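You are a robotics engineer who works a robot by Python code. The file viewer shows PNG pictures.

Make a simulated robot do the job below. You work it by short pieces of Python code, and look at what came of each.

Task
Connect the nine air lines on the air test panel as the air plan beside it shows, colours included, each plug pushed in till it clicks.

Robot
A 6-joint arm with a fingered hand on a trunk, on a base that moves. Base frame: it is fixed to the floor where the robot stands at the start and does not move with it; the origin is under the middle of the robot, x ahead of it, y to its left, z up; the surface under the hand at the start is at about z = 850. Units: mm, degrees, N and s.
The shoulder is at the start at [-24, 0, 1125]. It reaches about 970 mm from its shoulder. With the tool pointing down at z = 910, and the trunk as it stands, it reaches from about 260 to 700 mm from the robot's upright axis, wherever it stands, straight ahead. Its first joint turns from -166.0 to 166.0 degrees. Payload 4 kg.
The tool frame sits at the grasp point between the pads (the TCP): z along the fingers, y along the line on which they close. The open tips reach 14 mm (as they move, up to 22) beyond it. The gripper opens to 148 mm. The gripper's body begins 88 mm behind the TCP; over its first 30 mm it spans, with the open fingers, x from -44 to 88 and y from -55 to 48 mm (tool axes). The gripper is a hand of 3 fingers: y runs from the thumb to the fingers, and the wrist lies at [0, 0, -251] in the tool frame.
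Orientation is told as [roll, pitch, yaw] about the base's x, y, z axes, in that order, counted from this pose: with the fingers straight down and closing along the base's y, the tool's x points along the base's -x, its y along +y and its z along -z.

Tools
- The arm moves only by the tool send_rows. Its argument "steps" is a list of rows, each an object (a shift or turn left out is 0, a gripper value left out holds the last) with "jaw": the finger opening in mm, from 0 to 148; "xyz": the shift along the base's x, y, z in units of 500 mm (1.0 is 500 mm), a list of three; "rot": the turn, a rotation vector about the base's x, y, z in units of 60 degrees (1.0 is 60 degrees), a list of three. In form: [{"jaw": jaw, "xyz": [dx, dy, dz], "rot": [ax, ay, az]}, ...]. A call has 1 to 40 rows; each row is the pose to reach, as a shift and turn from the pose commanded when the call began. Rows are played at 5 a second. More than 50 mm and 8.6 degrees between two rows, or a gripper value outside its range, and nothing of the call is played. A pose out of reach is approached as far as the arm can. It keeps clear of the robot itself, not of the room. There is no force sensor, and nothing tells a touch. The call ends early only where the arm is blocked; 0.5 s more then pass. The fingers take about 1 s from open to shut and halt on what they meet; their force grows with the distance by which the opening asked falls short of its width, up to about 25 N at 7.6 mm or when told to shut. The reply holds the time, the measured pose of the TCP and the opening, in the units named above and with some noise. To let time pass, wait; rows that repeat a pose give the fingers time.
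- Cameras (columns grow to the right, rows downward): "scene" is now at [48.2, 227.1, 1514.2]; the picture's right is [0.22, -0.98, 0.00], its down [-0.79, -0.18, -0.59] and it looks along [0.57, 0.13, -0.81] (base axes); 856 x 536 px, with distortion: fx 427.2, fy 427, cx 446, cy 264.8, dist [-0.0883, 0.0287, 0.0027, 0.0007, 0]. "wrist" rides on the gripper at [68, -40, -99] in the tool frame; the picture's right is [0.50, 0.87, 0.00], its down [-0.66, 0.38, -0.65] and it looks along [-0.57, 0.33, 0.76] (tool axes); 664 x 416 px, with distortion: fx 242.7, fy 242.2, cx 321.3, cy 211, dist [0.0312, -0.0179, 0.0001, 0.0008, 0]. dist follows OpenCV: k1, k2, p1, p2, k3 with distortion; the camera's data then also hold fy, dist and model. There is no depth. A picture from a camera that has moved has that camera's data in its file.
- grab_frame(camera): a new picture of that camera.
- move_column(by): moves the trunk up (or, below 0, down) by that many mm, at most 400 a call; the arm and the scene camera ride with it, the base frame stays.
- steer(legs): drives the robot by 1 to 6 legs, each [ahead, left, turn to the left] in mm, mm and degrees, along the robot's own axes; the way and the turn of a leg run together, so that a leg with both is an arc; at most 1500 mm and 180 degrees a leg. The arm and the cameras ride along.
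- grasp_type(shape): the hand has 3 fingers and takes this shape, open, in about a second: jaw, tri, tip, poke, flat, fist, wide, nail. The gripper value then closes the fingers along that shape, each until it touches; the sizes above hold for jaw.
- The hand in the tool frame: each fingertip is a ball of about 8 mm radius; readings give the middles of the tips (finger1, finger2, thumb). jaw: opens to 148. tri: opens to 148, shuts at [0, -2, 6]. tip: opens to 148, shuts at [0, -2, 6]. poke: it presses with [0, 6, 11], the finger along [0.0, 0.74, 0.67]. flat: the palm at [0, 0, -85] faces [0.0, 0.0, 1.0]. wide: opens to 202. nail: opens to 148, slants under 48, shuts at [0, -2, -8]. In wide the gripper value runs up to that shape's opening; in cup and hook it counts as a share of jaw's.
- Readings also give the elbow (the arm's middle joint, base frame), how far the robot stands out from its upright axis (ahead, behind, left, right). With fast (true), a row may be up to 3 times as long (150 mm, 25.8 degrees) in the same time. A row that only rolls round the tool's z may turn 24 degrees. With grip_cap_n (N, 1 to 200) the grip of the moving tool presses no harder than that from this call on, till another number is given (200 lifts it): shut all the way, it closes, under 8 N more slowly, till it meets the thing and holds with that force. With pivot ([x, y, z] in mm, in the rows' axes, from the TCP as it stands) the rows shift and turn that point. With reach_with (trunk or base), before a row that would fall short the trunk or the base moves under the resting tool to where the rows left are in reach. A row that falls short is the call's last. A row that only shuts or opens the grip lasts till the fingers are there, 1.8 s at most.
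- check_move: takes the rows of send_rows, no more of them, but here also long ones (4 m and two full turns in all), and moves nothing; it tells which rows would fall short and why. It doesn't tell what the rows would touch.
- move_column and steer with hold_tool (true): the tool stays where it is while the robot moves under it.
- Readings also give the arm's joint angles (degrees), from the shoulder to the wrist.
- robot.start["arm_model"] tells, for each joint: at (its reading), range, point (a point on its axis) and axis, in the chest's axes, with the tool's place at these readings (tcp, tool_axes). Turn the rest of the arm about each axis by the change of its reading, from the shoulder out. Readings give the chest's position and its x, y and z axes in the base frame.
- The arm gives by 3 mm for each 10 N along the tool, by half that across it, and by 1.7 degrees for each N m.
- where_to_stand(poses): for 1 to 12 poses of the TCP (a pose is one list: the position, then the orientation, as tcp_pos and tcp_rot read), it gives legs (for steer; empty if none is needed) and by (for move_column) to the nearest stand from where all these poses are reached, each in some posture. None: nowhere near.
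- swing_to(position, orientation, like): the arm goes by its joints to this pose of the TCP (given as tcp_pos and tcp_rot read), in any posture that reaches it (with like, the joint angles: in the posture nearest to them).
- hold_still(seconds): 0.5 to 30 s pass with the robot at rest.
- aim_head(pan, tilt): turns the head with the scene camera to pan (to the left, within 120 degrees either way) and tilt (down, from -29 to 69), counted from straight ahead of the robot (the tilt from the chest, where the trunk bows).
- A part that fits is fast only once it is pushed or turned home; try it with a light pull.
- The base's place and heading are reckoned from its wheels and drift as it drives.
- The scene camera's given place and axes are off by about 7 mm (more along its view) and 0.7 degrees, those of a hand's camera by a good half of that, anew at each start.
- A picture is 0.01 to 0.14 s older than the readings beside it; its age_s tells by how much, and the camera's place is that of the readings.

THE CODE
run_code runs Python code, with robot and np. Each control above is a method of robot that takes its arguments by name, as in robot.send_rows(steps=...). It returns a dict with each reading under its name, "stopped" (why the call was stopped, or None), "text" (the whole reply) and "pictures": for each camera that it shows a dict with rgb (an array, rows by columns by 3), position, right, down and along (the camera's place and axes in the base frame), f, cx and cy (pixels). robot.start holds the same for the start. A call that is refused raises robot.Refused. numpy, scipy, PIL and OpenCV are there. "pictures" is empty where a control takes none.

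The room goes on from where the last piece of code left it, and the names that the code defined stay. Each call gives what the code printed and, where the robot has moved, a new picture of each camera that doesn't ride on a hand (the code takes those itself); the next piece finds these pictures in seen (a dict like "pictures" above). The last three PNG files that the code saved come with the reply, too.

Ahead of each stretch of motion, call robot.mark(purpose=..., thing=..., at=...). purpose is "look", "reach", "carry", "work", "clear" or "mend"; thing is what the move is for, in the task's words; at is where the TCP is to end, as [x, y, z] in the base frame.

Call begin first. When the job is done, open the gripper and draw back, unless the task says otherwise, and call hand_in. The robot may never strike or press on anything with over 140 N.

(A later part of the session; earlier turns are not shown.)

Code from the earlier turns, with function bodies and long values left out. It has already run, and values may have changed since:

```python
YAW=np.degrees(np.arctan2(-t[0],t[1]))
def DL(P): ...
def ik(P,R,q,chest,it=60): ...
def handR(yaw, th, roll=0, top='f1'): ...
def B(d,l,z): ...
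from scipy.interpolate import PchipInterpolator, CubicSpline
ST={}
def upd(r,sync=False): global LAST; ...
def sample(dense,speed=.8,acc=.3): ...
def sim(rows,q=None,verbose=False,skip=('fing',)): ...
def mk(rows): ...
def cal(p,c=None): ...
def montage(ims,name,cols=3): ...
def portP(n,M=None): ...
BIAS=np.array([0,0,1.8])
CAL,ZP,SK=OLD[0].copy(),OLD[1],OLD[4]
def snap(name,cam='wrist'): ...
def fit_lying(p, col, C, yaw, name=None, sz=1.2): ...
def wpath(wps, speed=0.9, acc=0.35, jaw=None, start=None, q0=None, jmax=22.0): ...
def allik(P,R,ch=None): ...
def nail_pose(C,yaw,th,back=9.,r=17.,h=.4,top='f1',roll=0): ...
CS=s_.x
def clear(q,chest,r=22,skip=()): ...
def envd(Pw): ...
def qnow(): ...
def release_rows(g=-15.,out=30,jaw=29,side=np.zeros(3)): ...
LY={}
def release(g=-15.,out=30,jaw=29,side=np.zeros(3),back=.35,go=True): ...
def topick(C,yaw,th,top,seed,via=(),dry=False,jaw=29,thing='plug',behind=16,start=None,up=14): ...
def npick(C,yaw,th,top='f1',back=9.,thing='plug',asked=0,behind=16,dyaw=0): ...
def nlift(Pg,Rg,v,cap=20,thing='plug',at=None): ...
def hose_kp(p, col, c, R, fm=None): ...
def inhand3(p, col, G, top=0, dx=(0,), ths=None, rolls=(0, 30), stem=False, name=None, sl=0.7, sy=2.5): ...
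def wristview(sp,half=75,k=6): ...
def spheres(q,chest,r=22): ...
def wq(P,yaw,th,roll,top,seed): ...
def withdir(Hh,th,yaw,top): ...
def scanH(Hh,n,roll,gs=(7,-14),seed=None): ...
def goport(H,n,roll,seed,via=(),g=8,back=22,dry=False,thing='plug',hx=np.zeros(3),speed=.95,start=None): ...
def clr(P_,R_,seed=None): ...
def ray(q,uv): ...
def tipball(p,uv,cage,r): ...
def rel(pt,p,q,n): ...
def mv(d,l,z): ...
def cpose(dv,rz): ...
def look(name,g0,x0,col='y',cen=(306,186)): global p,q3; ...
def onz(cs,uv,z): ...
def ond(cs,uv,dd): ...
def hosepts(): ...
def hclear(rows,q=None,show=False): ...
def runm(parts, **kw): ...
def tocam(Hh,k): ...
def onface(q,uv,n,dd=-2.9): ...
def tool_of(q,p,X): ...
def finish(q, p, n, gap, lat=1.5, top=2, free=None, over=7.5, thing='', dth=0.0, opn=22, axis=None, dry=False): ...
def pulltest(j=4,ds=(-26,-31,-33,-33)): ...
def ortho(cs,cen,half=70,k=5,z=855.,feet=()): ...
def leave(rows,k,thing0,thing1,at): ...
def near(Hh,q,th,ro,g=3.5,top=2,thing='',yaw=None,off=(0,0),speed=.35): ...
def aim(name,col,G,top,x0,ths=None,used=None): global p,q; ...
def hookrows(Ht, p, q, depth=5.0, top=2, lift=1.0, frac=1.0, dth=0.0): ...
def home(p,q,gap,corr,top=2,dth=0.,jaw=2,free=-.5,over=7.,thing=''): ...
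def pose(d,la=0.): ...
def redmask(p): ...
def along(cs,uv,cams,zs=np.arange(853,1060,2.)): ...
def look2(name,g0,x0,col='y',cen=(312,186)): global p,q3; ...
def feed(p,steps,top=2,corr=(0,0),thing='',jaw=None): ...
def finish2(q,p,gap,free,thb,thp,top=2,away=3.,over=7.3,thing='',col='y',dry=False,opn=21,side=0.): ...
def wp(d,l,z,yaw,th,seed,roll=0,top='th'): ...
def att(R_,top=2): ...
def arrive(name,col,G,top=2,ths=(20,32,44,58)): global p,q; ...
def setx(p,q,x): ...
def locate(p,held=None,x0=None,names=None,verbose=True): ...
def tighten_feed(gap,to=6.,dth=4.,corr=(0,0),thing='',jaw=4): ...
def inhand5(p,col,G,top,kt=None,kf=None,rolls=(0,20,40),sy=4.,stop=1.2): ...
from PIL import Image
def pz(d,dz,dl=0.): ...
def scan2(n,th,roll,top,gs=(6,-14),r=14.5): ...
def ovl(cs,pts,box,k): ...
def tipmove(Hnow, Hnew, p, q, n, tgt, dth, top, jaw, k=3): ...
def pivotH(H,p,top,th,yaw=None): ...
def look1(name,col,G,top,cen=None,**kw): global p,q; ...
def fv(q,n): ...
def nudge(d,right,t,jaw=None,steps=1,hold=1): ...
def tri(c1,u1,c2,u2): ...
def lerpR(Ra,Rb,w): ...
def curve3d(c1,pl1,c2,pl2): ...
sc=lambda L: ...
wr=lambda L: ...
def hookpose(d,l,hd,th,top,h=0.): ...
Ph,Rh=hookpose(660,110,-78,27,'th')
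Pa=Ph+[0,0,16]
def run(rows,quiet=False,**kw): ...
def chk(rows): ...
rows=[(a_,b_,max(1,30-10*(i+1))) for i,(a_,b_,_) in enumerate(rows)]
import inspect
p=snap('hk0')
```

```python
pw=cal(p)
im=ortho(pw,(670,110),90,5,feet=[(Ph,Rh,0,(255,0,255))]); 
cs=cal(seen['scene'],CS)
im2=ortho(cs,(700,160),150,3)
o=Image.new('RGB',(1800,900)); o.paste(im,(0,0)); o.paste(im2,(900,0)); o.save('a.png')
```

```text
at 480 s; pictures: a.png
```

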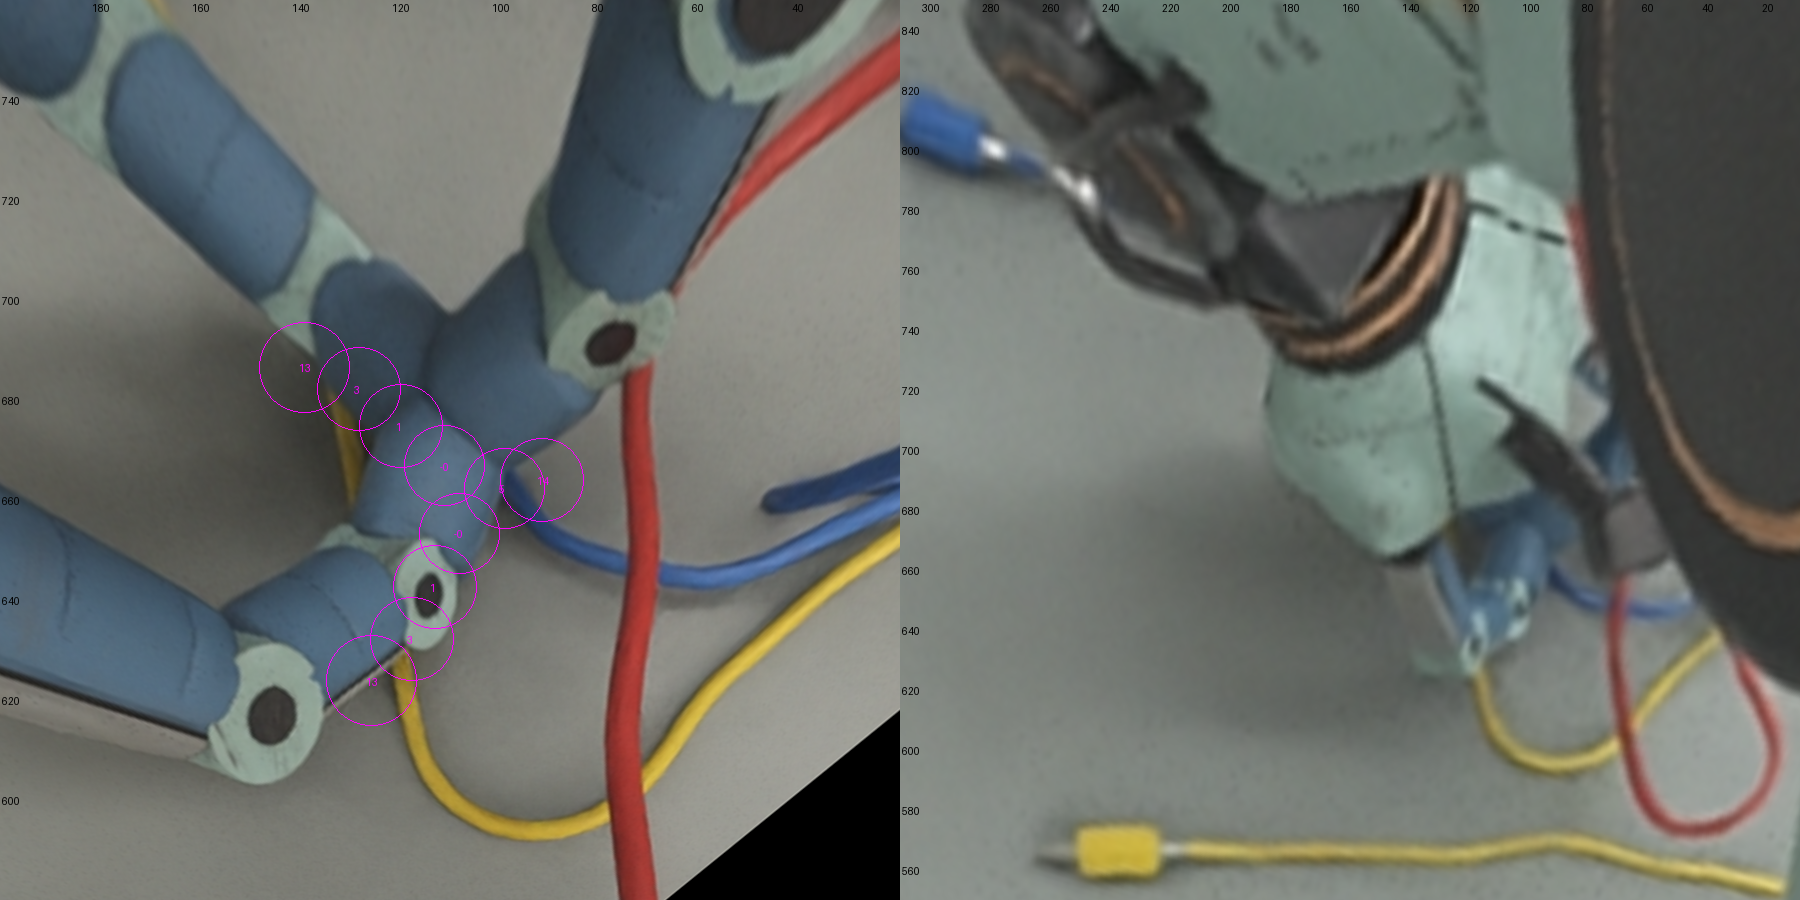

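```python
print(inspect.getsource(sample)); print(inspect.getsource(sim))
key=[(660,109,-78,26,0.),(657,150,-78,22,-.3),(652,190,-76,20,-.3),(640,270,-66,22,-.3),(625,335,-55,25,-.3)]
kk=np.array(key); s=np.r_[0,np.cumsum(np.linalg.norm(np.diff(kk[:,:2],axis=0),axis=1))]
fk=PchipInterpolator(s,kk)
def hk(x):
    d_,l_,hd_,th_,h_=fk(x); P_,R_=hookpose(d_,l_,hd_,th_,'th',h_); return (P_,R_,0)
r0=hk(0)
down=[(r0[0]+[0,0,7],r0[1],0),(r0[0]+[0,0,1.5],r0[1],0),r0]
xs=[8,24,46,72,102,134,166,195,217,s[-1]]
drag=[hk(x) for x in xs]
sim(down+drag,verbose=True); chk(down+drag)
```

```text
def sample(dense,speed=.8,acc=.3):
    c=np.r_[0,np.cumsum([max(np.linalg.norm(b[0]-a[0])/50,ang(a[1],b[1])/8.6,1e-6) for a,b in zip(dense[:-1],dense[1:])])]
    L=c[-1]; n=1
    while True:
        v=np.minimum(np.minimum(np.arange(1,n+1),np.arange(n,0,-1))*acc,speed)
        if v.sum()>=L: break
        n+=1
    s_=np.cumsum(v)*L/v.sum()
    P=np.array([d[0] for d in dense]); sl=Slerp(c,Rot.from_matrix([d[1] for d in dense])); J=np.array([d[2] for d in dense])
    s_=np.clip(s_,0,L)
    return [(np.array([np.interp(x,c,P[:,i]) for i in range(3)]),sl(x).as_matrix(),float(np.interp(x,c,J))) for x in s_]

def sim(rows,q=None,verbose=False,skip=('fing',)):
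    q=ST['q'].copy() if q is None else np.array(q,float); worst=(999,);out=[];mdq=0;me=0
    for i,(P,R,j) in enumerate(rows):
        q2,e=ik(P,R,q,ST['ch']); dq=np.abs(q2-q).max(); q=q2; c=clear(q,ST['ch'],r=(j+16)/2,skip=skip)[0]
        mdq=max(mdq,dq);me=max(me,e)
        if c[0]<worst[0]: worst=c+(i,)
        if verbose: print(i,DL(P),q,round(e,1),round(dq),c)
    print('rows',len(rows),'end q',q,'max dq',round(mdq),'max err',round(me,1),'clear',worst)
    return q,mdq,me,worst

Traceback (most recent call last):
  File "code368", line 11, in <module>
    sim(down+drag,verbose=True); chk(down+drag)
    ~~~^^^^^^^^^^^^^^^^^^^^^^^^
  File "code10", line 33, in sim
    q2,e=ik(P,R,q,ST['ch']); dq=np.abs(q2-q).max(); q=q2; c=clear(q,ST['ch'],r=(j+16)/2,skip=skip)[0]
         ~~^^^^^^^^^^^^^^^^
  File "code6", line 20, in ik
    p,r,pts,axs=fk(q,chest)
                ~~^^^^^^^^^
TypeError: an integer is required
at 480 s; pictures: none, as the robot has not moved
```

```python
import linecache,ast
spl=fk
found=[]
for i in range(0,400):
    src=''.join(linecache.getlines('code%d'%i))
    if 'def fk(' in src and 'found' not in src: found.append((i,src))
print([f_[0] for f_ in found])
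for i,src in found:
    for nd in ast.parse(src).body:
        if isinstance(nd,ast.FunctionDef) and nd.name in('fk','hk'): print(i,ast.get_source_segment(src,nd))
# any other names I may have shadowed
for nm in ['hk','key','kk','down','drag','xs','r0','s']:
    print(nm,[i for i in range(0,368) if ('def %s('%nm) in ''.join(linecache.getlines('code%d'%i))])
```

```text
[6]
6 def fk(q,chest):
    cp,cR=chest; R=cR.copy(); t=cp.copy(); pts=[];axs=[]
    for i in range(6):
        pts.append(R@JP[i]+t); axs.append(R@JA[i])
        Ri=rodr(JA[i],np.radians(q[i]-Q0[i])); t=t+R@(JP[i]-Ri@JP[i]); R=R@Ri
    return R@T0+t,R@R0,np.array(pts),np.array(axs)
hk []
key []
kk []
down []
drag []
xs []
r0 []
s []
at 480 s; pictures: none, as the robot has not moved
```

```python
for nd in ast.parse(found[0][1]).body:
    if isinstance(nd,ast.FunctionDef) and nd.name=='fk': exec(compile(ast.get_source_segment(found[0][1],nd),'fkrest','exec'),globals())
print(DL(fk(ST['q'],ST['ch'])[0]))
def hkp(x):
    d_,l_,hd_,th_,h_=spl(x); P_,R_=hookpose(d_,l_,hd_,th_,'th',h_); return (P_,R_,0)
sim(down+drag,verbose=True); chk(down+drag)
```

```text
[659.52 102.46 872.48]
0 [661.56 101.66 860.13] [-35.8   44.76  90.68 138.8  -49.87 127.1 ] 0.0 1 (57, 'plugs', 'wrist')
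1 [661.56 101.66 854.63] [-35.75  45.36  90.58 138.51 -49.47 127.5 ] 0.0 1 (57, 'plugs', 'wrist')
2 [661.56 101.66 853.13] [-35.74  45.53  90.54 138.43 -49.36 127.61] 0.0 0 (57, 'plugs', 'wrist')
3 [661.11 109.75 852.92] [-36.17  45.58  90.13 139.73 -49.26 126.96] 0.0 1 (60, 'plugs', 'wrist')
4 [659.97 125.88 852.55] [-37.1   45.75  89.31 142.1  -49.19 125.91] 0.0 2 (66, 'plugs', 'wrist')
5 [657.99 147.96 852.27] [-38.58  46.13  88.1  144.65 -49.47 125.15] 0.0 3 (69, 'table', 'hand-92')
6 [654.87 173.95 852.09] [-40.55  46.53  87.08 146.6  -49.54 124.18] 0.0 2 (71, 'table', 'hand-92')
7 [651.12 203.76 852.09] [-43.45  47.45  85.61 146.71 -50.48 124.18] 0.0 3 (71, 'table', 'hand-92')
8 [647.06 235.52 852.2 ] [-46.82  48.6   84.   145.59 -51.52 123.89] 0.0 3 (70, 'table', 'hand-92')
9 [642.28 267.15 852.33] [-50.19  49.83  82.34 144.14 -52.48 123.31] 0.0 3 (69, 'table', 'hand-92')
10 [636.83 295.64 852.48] [-53.26  50.97  80.92 142.53 -53.25 122.68] 0.0 3 (68, 'table', 'hand-92')
11 [632.04 317.18 852.61] [-55.63  51.82  79.95 140.99 -53.71 122.13] 0.0 2 (67, 'table', 'hand-92')
12 [629.25 328.93 852.69] [-56.92  52.29  79.46 140.05 -53.91 121.8 ] 0.0 1 (66, 'table', 'hand-92')
rows 13 end q [-56.92  52.29  79.46 140.05 -53.91 121.8 ] max dq 3 max err 0.0 clear (57, 'plugs', 'wrist', 0)
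every row is in reach
fingertips at the last pose, as now bent (base frame): [[497.0, 496.0, 861.0], [504.0, 505.0, 862.0], [506.0, 495.0, 866.0]]
at 480 s; pictures: scene
```

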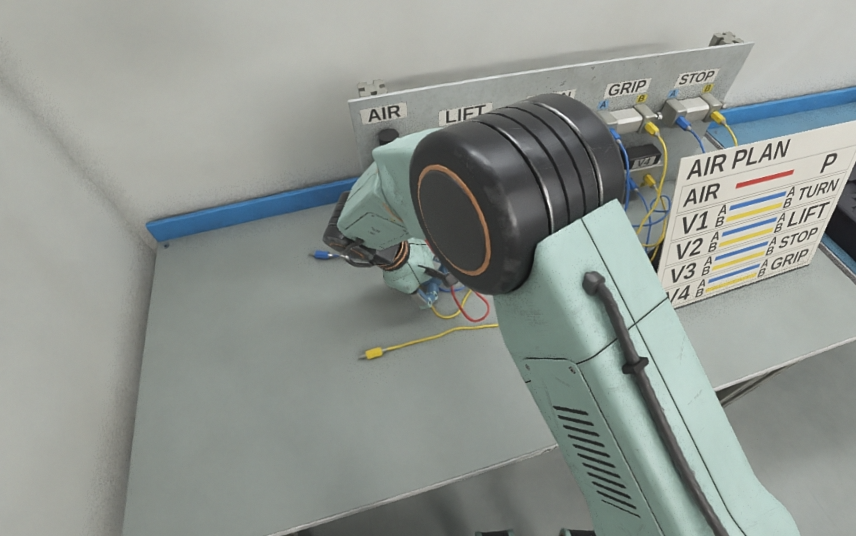

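```python
run(down,quiet=True)
robot.mark(purpose='work',thing='yellow hose from V1 B, drawn out from beside the panel foot',at=[float(v) for v in drag[-1][0]])
run(drag[:5])
p=snap('hk1'); Image.fromarray(p['rgb']).resize((1328,832),Image.BICUBIC).save('a.png'); print(p['tips'])
```

```text
t 482.3 tcp [647.88 202.93 855.  ] err [-3.24 -0.84  2.91] rot err 0.32 open 0.0 q [-43.6  46.8  86.6 146.5 -50.  124.8]
[[ 5.2  3.  -8.1]
 [-4.7  2.9 -8.1]
 [ 0.3 -6.3 -8.5]]
at 482 s; pictures: scene, a.png
```

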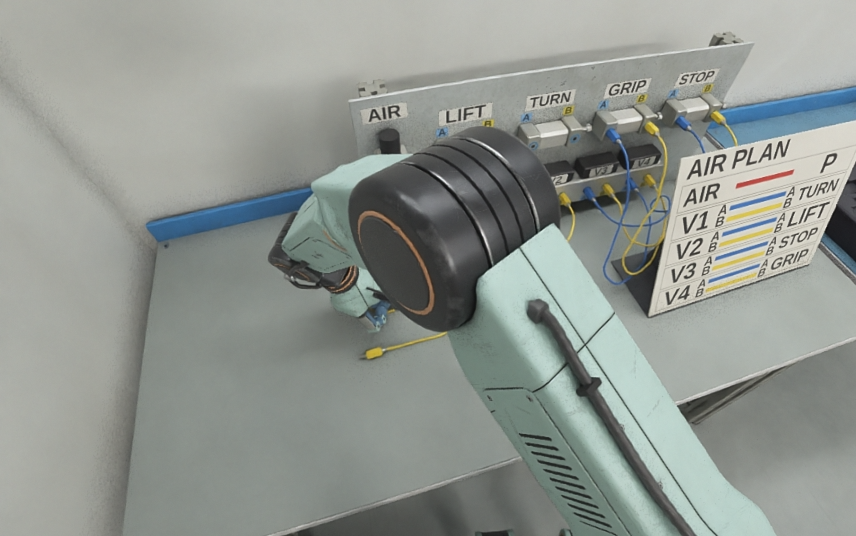

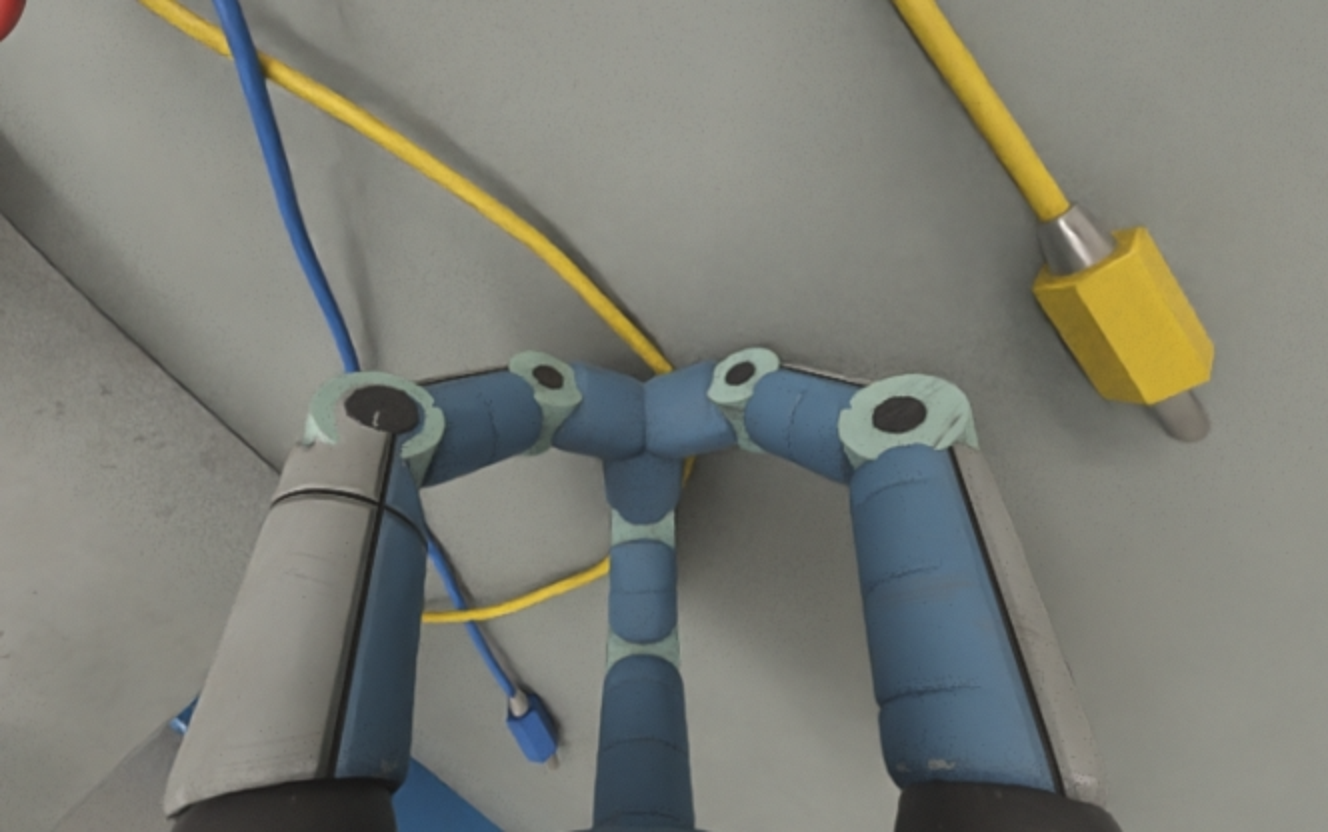

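```python
run(drag[5:])
p=snap('hk2'); Image.fromarray(p['rgb']).resize((1328,832),Image.BICUBIC).save('a.png'); print(p['tips'])
```

```text
t 483.8 tcp [627.22 330.2  854.8 ] err [-2.03  1.26  2.11] rot err 0.26 open 0.0 q [-57.1  52.   79.7 140.1 -54.2 121.9]
[[ 5.   3.3 -9. ]
 [-4.9  1.7 -9.4]
 [ 0.3 -6.3 -8.5]]
at 484 s; pictures: scene, a.png
```

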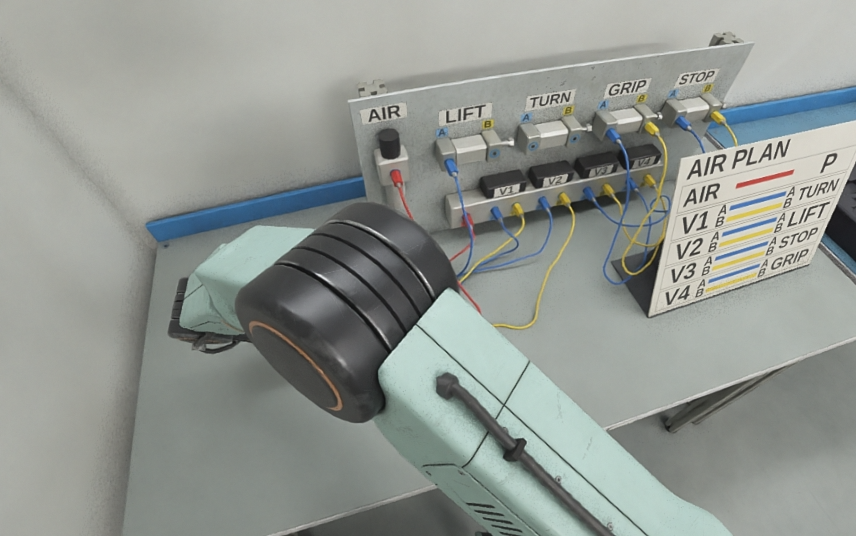

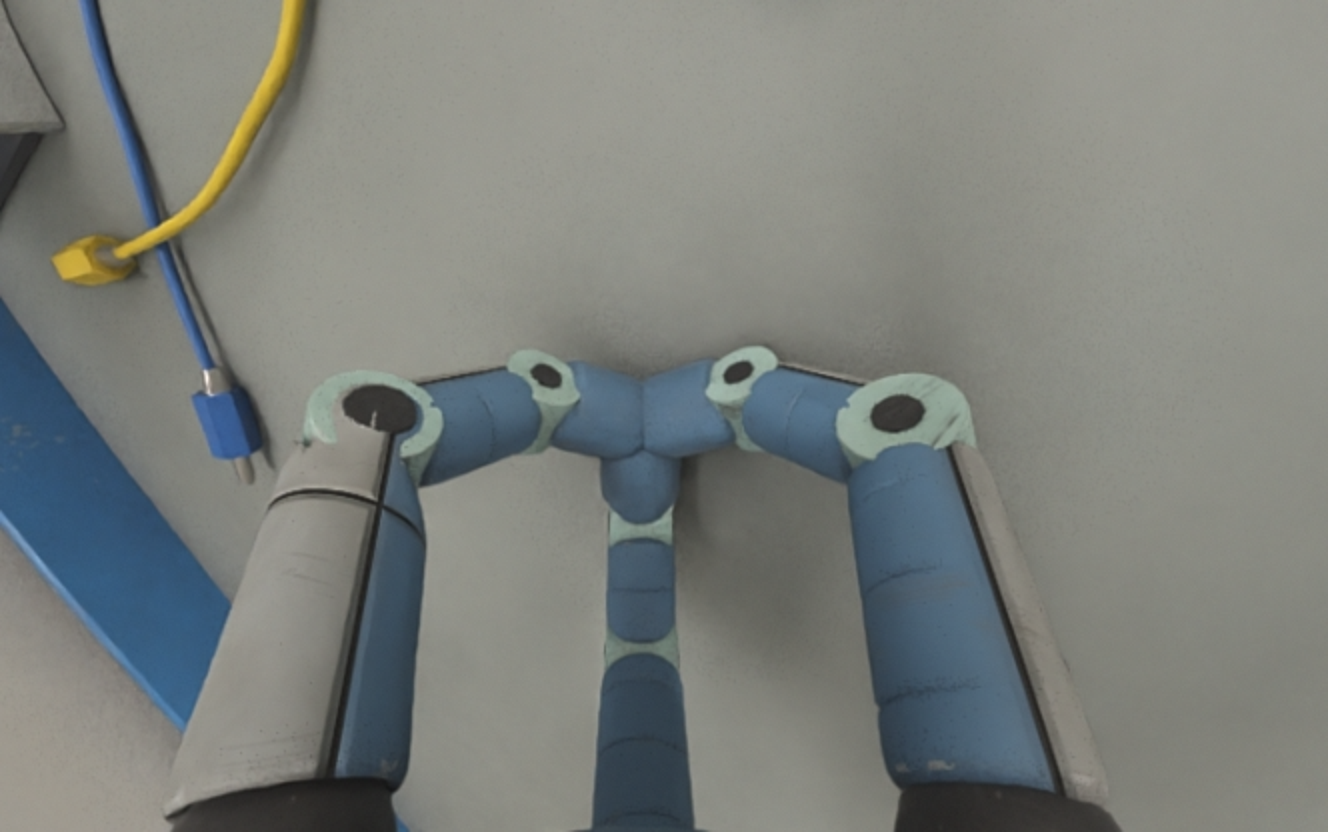

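```python
pw=cal(p)
im=ortho(pw,(760,250),130,4,z=857.); im.save('a.png')
Image.fromarray(p['rgb'][90:260,0:150]).resize((900,1020),Image.BICUBIC).save('b.png')
```

```text
at 484 s; pictures: a.png, b.png
```

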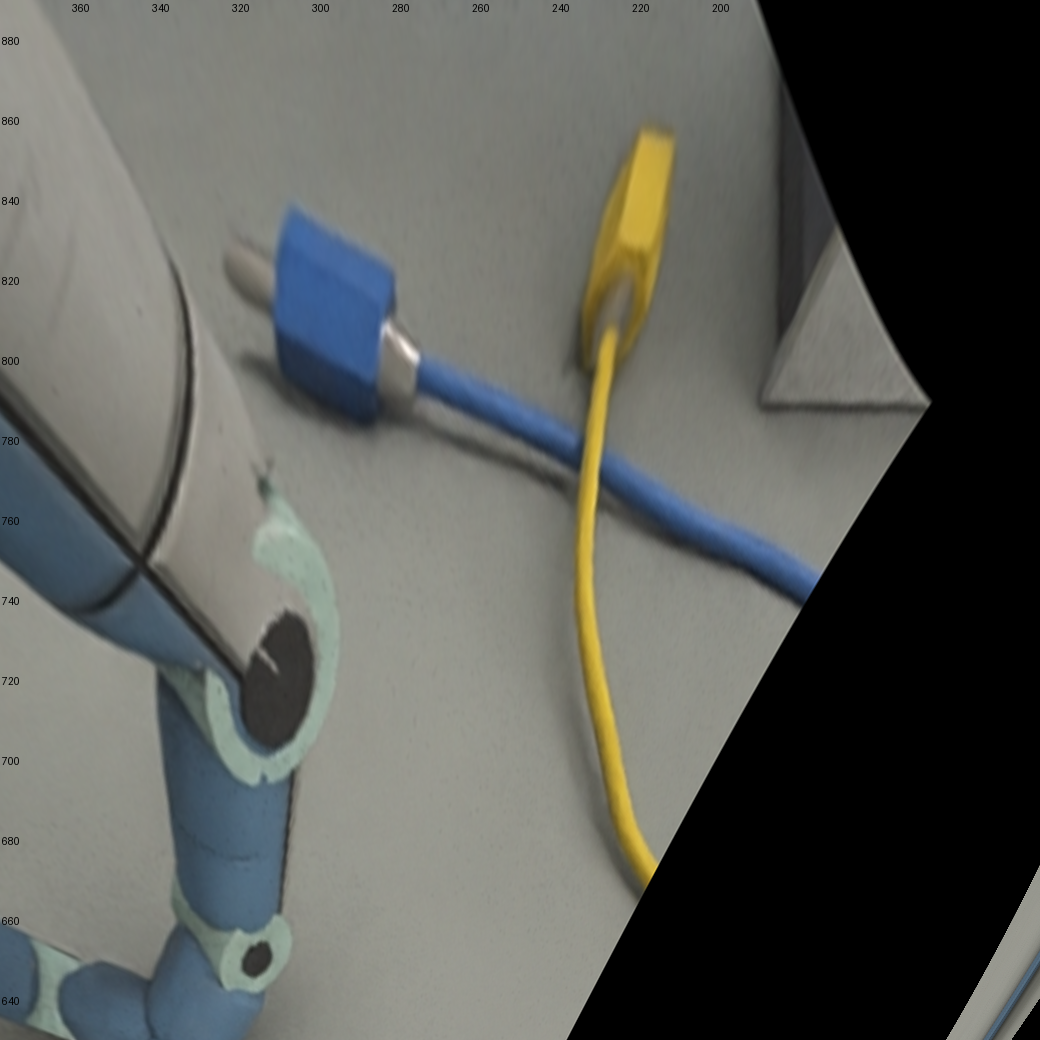

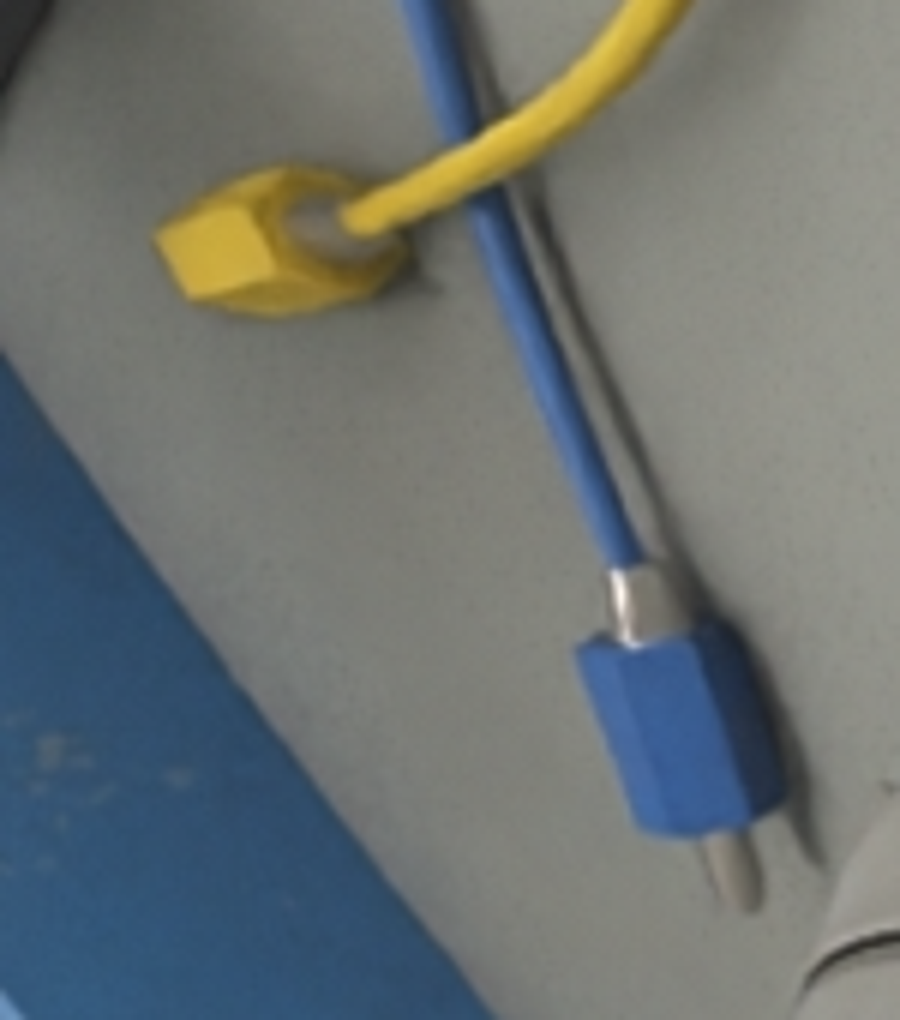

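```python
fy=fit_lying(p,'y',B(818,226,ZP),YAW-11,sz=.6) if 0 else None
print(LY)
```

```text
{'Y4a': (array([436.44, 126.05, 859.92]), np.float64(129.8787644390634)), 'Y4b': (array([377.89, 190.11, 859.92]), np.float64(110.29094568613593)), 'Y3a': (array([392.69, 327.21, 859.92]), np.float64(99.70419771247647)), 'Y3b': (array([477.56, 302.26, 859.92]), np.float64(120.13903918454263)), 'B3a': (array([557.36, 195.11, 859.92]), np.float64(104.5962852539257)), 'B3b': (array([529.64, 241.5 , 859.92]), np.float64(102.83504904287597)), 'B2a': (array([614.89, 323.23, 859.92]), np.float64(38.211015800913614)), 'B2b': (array([560.34, 352.14, 859.92]), np.float64(39.624372465457505)), 'B1a': (array([659.52, 591.21, 859.92]), np.float64(78.58162581884143)), 'B1b': (array([683.26, 512.93, 859.92]), np.float64(81.84540298346697)), 'Y1a': (array([471.36, 389.6 , 859.92]), np.float64(106.84295519769994)), 'Y1b': (array([541.71, 618.27, 859.92]), np.float64(49.74624528794488)), 'Y2a': (array([756.68, 492.13, 859.92]), np.float64(9.082304759166952)), 'Y2b': (array([753.2 , 437.11, 859.92]), np.float64(32.58573719954549))}
at 484 s; pictures: none, as the robot has not moved
```

```python
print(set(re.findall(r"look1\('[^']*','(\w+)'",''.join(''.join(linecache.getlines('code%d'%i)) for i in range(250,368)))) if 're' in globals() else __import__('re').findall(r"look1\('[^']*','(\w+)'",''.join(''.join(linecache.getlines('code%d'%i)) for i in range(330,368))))
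```

```text
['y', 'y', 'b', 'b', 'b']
at 484 s; pictures: none, as the robot has not moved
```

```python
fy=fit_lying(p,'y',B(818,226,ZP),YAW-11,sz=.6); fb=fit_lying(p,'b',B(802,294,ZP),YAW+65,sz=.6)
montage([fy[2],fb[2]],'a.png') if 0 else None
C,yw=fy[0].copy(),fy[1]; C[2]=ZP
for top in ('th','f1'):
  for dy in (0,-8,-13):
    Pg,Rg=nail_pose(C,yw+dy,39,back=7.5,top=top)
    for q_ in allik(Pg,Rg): print(top,dy,q_.round(0),clear(q_,ST['ch'],r=21.5)[:4])
```

```text
plug [819.6  225.02 859.47] yaw -11.9 edges 76 0 False rms 0.31
plug [804.09 295.98 860.13] yaw 61.0 edges 53 17 True rms 0.48
th 0 [-39.  54.  78. -74.  25. -83.] [(-4, 'table', 'fing1b'), (6, 'panel', 'fing2a'), (6, 'reg', 'cam'), (77, 'plugs', 'wrist6')]
th 0 [-39.  54.  78. 106. -25.  97.] [(-4, 'table', 'fing1b'), (6, 'panel', 'fing2a'), (6, 'reg', 'cam'), (77, 'plugs', 'wrist6')]
th -8 [-40.  56.  74. -69.  32. -82.] [(-4, 'table', 'fing1b'), (7, 'reg', 'cam'), (11, 'panel', 'fing1a'), (81, 'plugs', 'cam')]
th -8 [-40.  56.  74. 111. -32.  98.] [(-4, 'table', 'fing1a'), (7, 'reg', 'cam'), (11, 'panel', 'fing1a'), (81, 'plugs', 'cam')]
th -13 [-41.  57.  71. -65.  36. -81.] [(-4, 'table', 'fing1a'), (8, 'reg', 'cam'), (14, 'panel', 'fing1a'), (82, 'plugs', 'cam')]
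th -13 [-41.  57.  71. 115. -36.  99.] [(-4, 'table', 'fing1a'), (8, 'reg', 'cam'), (14, 'panel', 'fing1a'), (82, 'plugs', 'cam')]
f1 0 [-39.  54.  78. -74.  25. 157.] [(-4, 'table', 'fing1t'), (6, 'panel', 'fing2b'), (51, 'reg', 'hand-120'), (77, 'plugs', 'wrist6')]
f1 0 [-39.  54.  78. 106. -25. -23.] [(-4, 'table', 'fing1t'), (6, 'panel', 'fing2b'), (51, 'reg', 'hand-120'), (77, 'plugs', 'wrist6')]
f1 -8 [-40.  56.  74. -69.  32. 158.] [(-4, 'table', 'fing1t'), (11, 'panel', 'fing1b'), (58, 'reg', 'hand-110'), (92, 'plugs', 'wrist6')]
f1 -8 [-40.  56.  74. 111. -32. -22.] [(-4, 'table', 'fing1b'), (11, 'panel', 'fing1b'), (58, 'reg', 'hand-110'), (92, 'plugs', 'wrist6')]
f1 -13 [-41.  57.  71. -65.  36. 159.] [(-4, 'table', 'fing1t'), (14, 'panel', 'fing1b'), (62, 'reg', 'hand-110'), (100, 'plugs', 'wrist6')]
f1 -13 [-41.  57.  71. 115. -36. -21.] [(-4, 'table', 'fing1t'), (14, 'panel', 'fing1b'), (62, 'reg', 'hand-110'), (100, 'plugs', 'wrist6')]
at 484 s; pictures: none, as the robot has not moved
```

```python
Cb,yb=fb[0].copy(),fb[1]; Cb[2]=ZP
for top in ('th','f1'):
  for dy in (0,-8,-13):
    Pg,Rg=nail_pose(Cb,yb+dy,39,back=7.5,top=top)
    for q_ in allik(Pg,Rg): print(top,dy,q_.round(0),clear(q_,ST['ch'],r=21.5)[:4])
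```

```text
th 0 [-29.  57.  68.  53.  32.  88.] [(-28, 'plugs', 'fore'), (-11, 'reg', 'wrist'), (-4, 'table', 'fing1b'), (15, 'panel', 'wrist6')]
th -8 [-30.  55.  73.  57.  25.  90.] [(-8, 'plugs', 'fore'), (-4, 'table', 'fing1b'), (8, 'reg', 'wrist6'), (24, 'panel', 'hand-110')]
th -13 [-31.  54.  76.  60.  20.  92.] [(-4, 'table', 'fing1b'), (5, 'plugs', 'fore'), (20, 'reg', 'wrist6'), (24, 'panel', 'cam2')]
f1 0 [-29.  57.  68.  53.  32. -32.] [(-28, 'plugs', 'fore'), (-11, 'reg', 'wrist'), (-4, 'table', 'fing1t'), (15, 'panel', 'wrist6')]
f1 0 [ -29.   57.   68. -127.  -32.  148.] [(-28, 'plugs', 'fore'), (-11, 'reg', 'wrist'), (-4, 'table', 'fing1t'), (15, 'panel', 'wrist6')]
f1 -8 [-30.  55.  73.  57.  25. -30.] [(-8, 'plugs', 'fore'), (-4, 'table', 'fing1t'), (8, 'reg', 'wrist6'), (24, 'panel', 'hand-110')]
f1 -8 [ -30.   55.   73. -123.  -25.  150.] [(-8, 'plugs', 'fore'), (-4, 'table', 'fing1t'), (8, 'reg', 'wrist6'), (24, 'panel', 'hand-110')]
f1 -13 [-31.  54.  76.  60.  20. -28.] [(-4, 'table', 'fing1t'), (5, 'plugs', 'fore'), (19, 'reg', 'wrist6'), (26, 'panel', 'fing5b')]
f1 -13 [ -31.   54.   76. -120.  -20.  152.] [(-4, 'table', 'fing1t'), (5, 'plugs', 'fore'), (19, 'reg', 'wrist6'), (26, 'panel', 'fing5b')]
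at 484 s; pictures: none, as the robot has not moved
```

```python
ims=[]
for dy in (-4,-10):
    Pg,Rg=nail_pose(C,yw+dy,39,back=7.5,top='th')
    ims.append(ortho(pw,(800,240),70,6,z=859.,feet=[(Pg,Rg,27,(255,0,255))]))
    q_=ik(Pg,Rg,[-40,56,74,111,-32,98],ST['ch'])[0]; S_,nm_=spheres(q_,ST['ch'],21.5)
    for s_,n_ in zip(S_,nm_):
        D=DL(s_[:3])
        if D[1]-s_[3]<200 and D[0]+s_[3]>730: print(dy,n_,D.round(0),s_[3])
montage(ims,'a.png',2)
Image.fromarray(seen['scene']['rgb'][90:290,330:560]).resize((1150,1000),Image.BICUBIC).save('b.png')
print({k:DL(portP(k)).round(1) for k in ['AIR','P','1A','1B','2A','2B','LA','LB','TA','TB','GA']})
```

```text
-4 cam [771. 163. 966.] 18.0
-4 cam2 [754. 189. 976.] 12.0
-4 fing1a [796. 202. 857.] 8.3
-4 fing2a [787. 196. 857.] 8.3
-4 fing3a [774. 192. 866.] 9.0
-4 fing4a [760. 188. 873.] 11.5
-4 fing5a [752. 197. 892.] 11.0
-4 fing6a [747. 210. 912.] 12.0
-10 cam [765. 168. 966.] 18.0
-10 cam2 [751. 196. 976.] 12.0
-10 fing1a [794. 205. 857.] 8.3
-10 fing2a [784. 199. 857.] 8.3
-10 fing3a [771. 197. 866.] 9.0
-10 fing4a [756. 194. 873.] 11.5
-10 fing5a [750. 205. 892.] 11.0
{'AIR': array([ 756.7,  134.4, 1068.6]), 'P': array([755.4,   9.4, 928.6]), '1A': array([754.8, -48.6, 928.6]), '1B': array([754.3, -92.6, 928.6]), '2A': array([ 753.7, -148.6,  928.6]), '2B': array([ 753.3, -192.6,  928.6]), 'LA': array([ 755.8,   44.4, 1068.6]), 'LB': array([ 754.9,  -35.6, 1068.6]), 'TA': array([ 754.2, -105.6, 1068.6]), 'TB': array([ 753.4, -185.6, 1068.6]), 'GA': array([ 752.6, -255.6, 1068.6])}
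at 484 s; pictures: a.png, b.png
```

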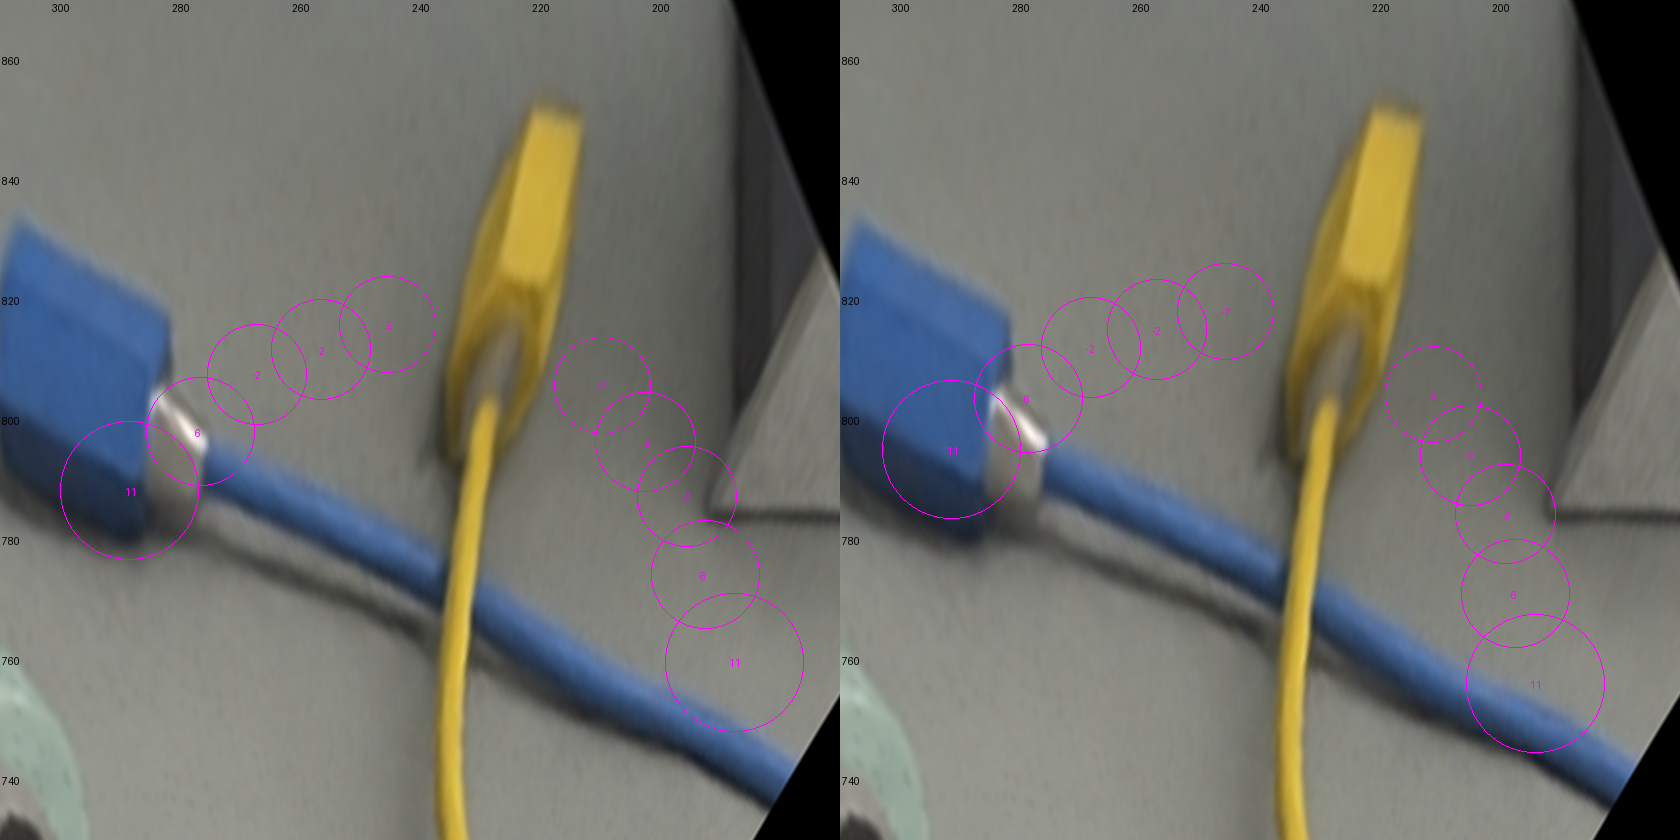

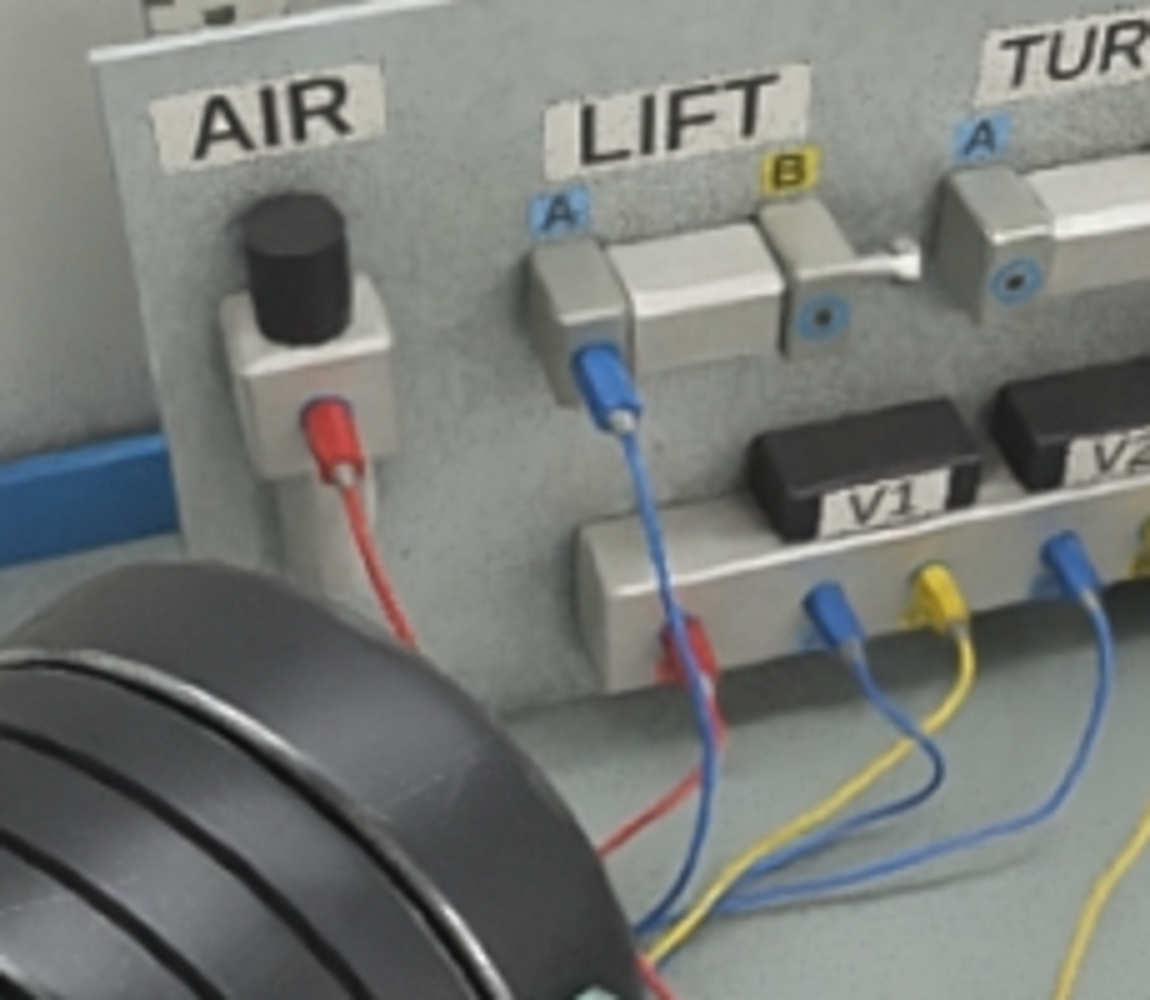

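```python
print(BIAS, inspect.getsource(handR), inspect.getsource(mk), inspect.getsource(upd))
def pokepose(d,l,hd,th,h=0.,tip=np.array([0,0,5.6])):
    R_=handR(YAW+hd,th,0,'th'); return B(d,l,852.5+8+h)-R_@tip-BIAS,R_
for a_ in [(803,262,-12,34,0),(803,262,-20,34,0),(803,262,-5,32,0),(680,296,-20,30,0),(785,212,-40,34,0),(785,212,-30,34,0),(745,262,-40,34,0),(770,275,-20,34,40)]:
    P_,R_=pokepose(*a_); q_,e=ik(P_,R_,ST['q'],ST['ch']); print(a_,q_.round(0),round(e,1),clear(q_,ST['ch'],skip=('fing',))[:3])
```

```text
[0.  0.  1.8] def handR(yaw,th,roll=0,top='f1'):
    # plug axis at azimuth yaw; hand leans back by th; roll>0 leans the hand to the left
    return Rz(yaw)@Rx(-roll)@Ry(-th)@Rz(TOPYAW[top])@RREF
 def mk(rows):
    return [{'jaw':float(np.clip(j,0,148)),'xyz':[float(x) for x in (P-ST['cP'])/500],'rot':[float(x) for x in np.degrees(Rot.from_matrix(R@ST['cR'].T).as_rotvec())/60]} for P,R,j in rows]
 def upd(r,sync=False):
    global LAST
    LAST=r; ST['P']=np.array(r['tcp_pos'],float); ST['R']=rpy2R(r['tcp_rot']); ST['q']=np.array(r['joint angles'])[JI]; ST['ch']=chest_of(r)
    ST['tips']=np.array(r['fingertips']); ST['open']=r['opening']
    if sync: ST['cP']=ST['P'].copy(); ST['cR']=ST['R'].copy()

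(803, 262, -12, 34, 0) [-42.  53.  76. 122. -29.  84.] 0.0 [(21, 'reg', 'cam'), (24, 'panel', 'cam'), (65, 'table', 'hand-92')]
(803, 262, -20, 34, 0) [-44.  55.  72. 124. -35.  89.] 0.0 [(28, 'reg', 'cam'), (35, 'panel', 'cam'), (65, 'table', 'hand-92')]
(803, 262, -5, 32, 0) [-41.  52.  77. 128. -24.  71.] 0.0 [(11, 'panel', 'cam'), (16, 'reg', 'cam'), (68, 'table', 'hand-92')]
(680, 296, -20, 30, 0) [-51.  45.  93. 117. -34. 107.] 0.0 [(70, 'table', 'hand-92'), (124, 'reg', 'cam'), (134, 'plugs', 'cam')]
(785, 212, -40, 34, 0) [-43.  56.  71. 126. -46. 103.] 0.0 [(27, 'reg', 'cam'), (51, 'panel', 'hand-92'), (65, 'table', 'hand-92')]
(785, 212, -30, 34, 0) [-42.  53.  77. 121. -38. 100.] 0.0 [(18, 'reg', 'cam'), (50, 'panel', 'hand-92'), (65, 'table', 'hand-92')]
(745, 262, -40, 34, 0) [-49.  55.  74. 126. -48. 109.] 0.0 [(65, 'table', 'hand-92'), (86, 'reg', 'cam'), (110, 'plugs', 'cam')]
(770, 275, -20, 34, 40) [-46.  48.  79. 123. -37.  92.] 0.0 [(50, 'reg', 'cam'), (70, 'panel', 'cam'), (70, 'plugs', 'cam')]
at 484 s; pictures: none, as the robot has not moved
```

```python
Pk,Rk=pokepose(792,267,-20,34,42); qk=ik(Pk,Rk,ST['q'],ST['ch'])[0]
rows=wpath([(ST['cP']+mv(22,-6,26),None),(Pk,qk)],speed=.85); rows[-1]=(Pk,Rk,0)
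sim(rows); chk(rows)
robot.mark(purpose='reach',thing='blue hose from V1 A',at=[float(v) for v in pokepose(803,262,-20,34)[0]])
run(rows)
r=robot.grasp_type(shape='poke'); upd(r); print(r['text'])
p=snap('pk0'); Image.fromarray(p['rgb']).resize((1328,832),Image.BICUBIC).save('a.png'); print(p['tips'])
```

```text
rows 7 end q [-44.87  50.09  74.65 126.26 -37.35  87.1 ] max dq 7 max err 0.0 clear (33, 'reg', 'cam', 6)
every row is in reach
fingertips at the last pose, as now bent (base frame): [[668.0, 479.0, 913.0], [669.0, 489.0, 914.0], [675.0, 484.0, 918.0]]
t 485.7 tcp [786.47 268.43 907.9 ] err [-2.58  0.36  2.56] rot err 0.19 open 0.0 q [-45.   49.6  75.1 126.6 -37.5  86.8]
t: 487.3
tcp_pos: [675.2, 484.1, 908.0]
tcp_rot: [-33.9, 0.1, 86.7]
opening: 0.0
shape: poke
fingertips: [[15.3, 9.4, -30.4], [-14.7, 9.6, -31.4], [0.5, 5.1, 3.2]]
joint angles: [-45.0, 49.6, 0.0, 75.2, 126.4, -37.5, 87.1]
elbow: [342.8, 277.0, 1307.9]
trunk travel left (down, up): [-275.0, 42.0]
robot x, y, heading: [123.8, 58.1, -0.2]
stands out: [569.0, 278.0, 503.0, 260.0]
chest position: [67.7, 58.1, 1130.1]
chest axes: [[0.9912, -0.0025, -0.1322], [0.0025, 1.0, 0.0], [0.1322, -0.0003, 0.9912]]
head pan, tilt: [0.0, 54.1]
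[[ 15.3   9.4 -30.4]
 [-14.7   9.6 -31.4]
 [  0.5   5.1   3.2]]
at 487 s; pictures: scene, a.png
```

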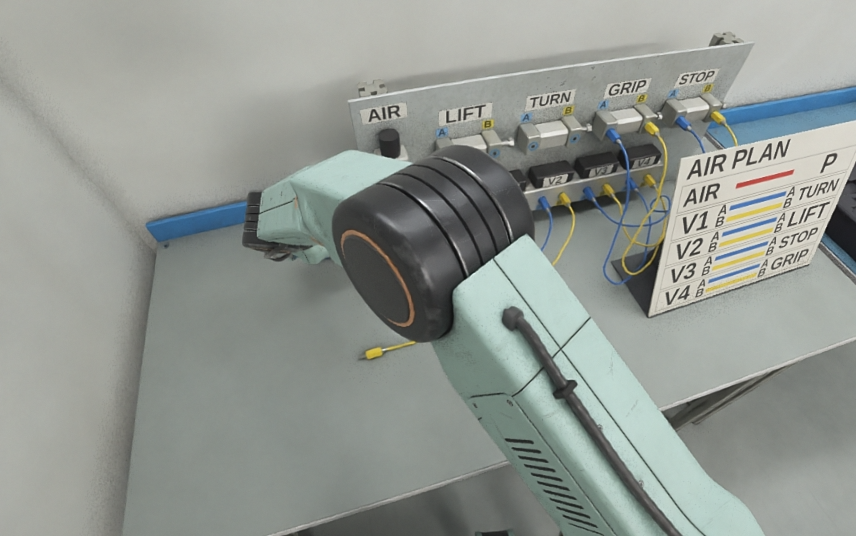

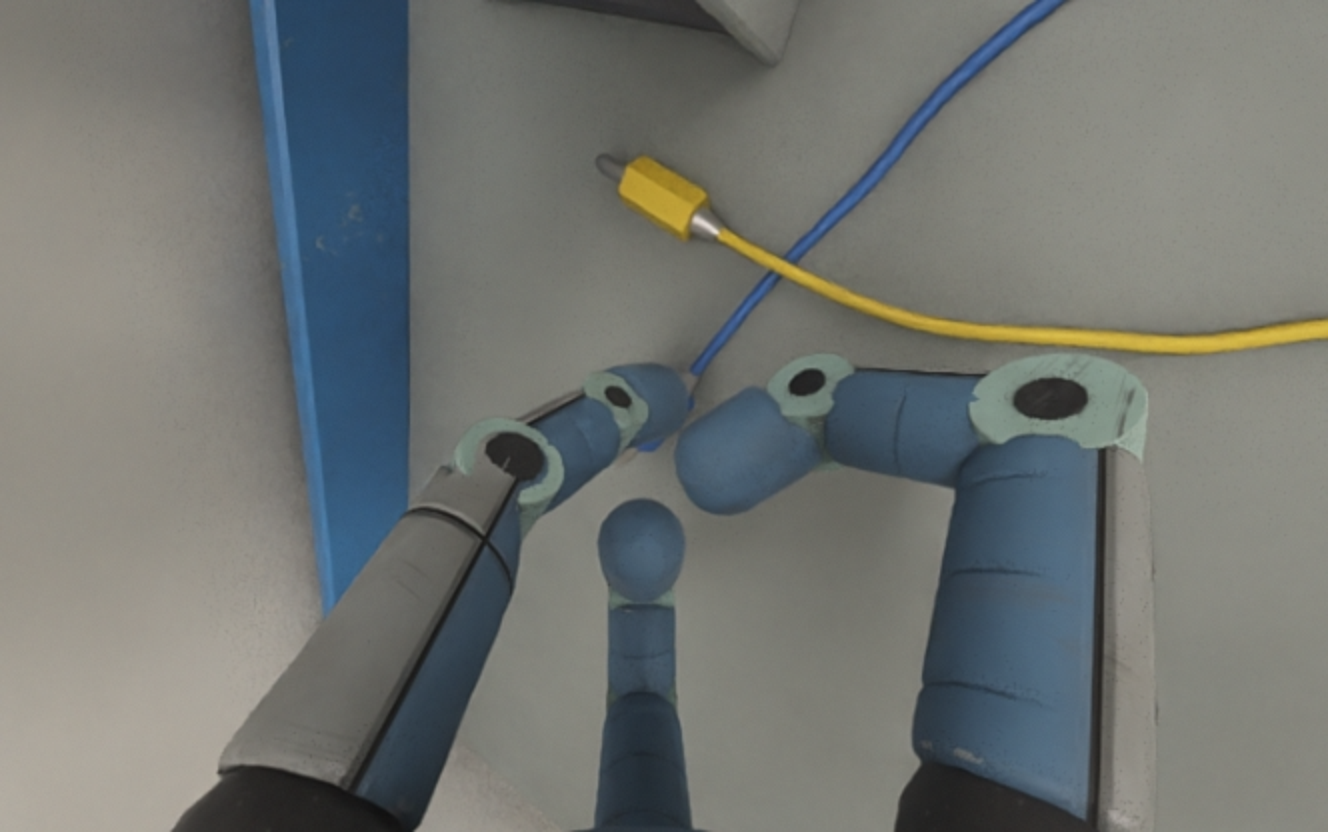

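```python
_mk0=mk; NOJAW=[True]
def mk(rows):
    st=_mk0(rows)
    if NOJAW[0]:
        for s_ in st: s_.pop('jaw')
    return st
TT=np.array([0,5.3,3.8])
def ppath(keys,xs):
    kk=np.array(keys,float); s_=np.r_[0,np.cumsum(np.linalg.norm(np.diff(kk[:,[0,1,4]],axis=0),axis=1))]; f_=PchipInterpolator(s_,kk)
    return [pokepose(*f_(x*s_[-1]),tip=TT)+(0,) for x in xs]
dn=[pokepose(799,264,-20,33,26,TT)+(0,),pokepose(805,262,-20,33,10,TT)+(0,),pokepose(805,262,-20,33,1.5,TT)+(0,),pokepose(804,262,-20,33,-.6,TT)+(0,)]
dr=ppath([(804,262,-20,33,-.6),(770,268,-20,32,-.8),(680,296,-22,30,-.8)],[.06,.17,.32,.5,.68,.84,.95,1])
sim(dn+dr); chk(dn+dr)
run(dn,quiet=True)
robot.mark(purpose='work',thing='blue hose from V1 A, drawn to the open bench',at=[float(v) for v in dr[-1][0]])
run(dr)
p=snap('pk1'); Image.fromarray(p['rgb']).resize((1328,832),Image.BICUBIC).save('a.png'); print(p['tips'])
```

```text
rows 12 end q [-51.25  46.15  91.79 118.63 -34.88 106.45] max dq 4 max err 0.0 clear (22, 'reg', 'cam', 1)
every row is in reach
fingertips at the last pose, as now bent (base frame): [[541.0, 466.0, 888.0], [544.0, 496.0, 888.0], [564.0, 479.0, 861.0]]
t 490.3 tcp [681.36 293.94 865.8 ] err [-1.13 -1.06  1.96] rot err 0.23 open 0.0 q [-51.5  45.7  92.2 118.6 -35.1 106.6]
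[[ 17.8   8.6 -32.7]
 [-16.3   9.7 -31.3]
 [ -0.3   0.1   6.2]]
at 490 s; pictures: scene, a.png
```

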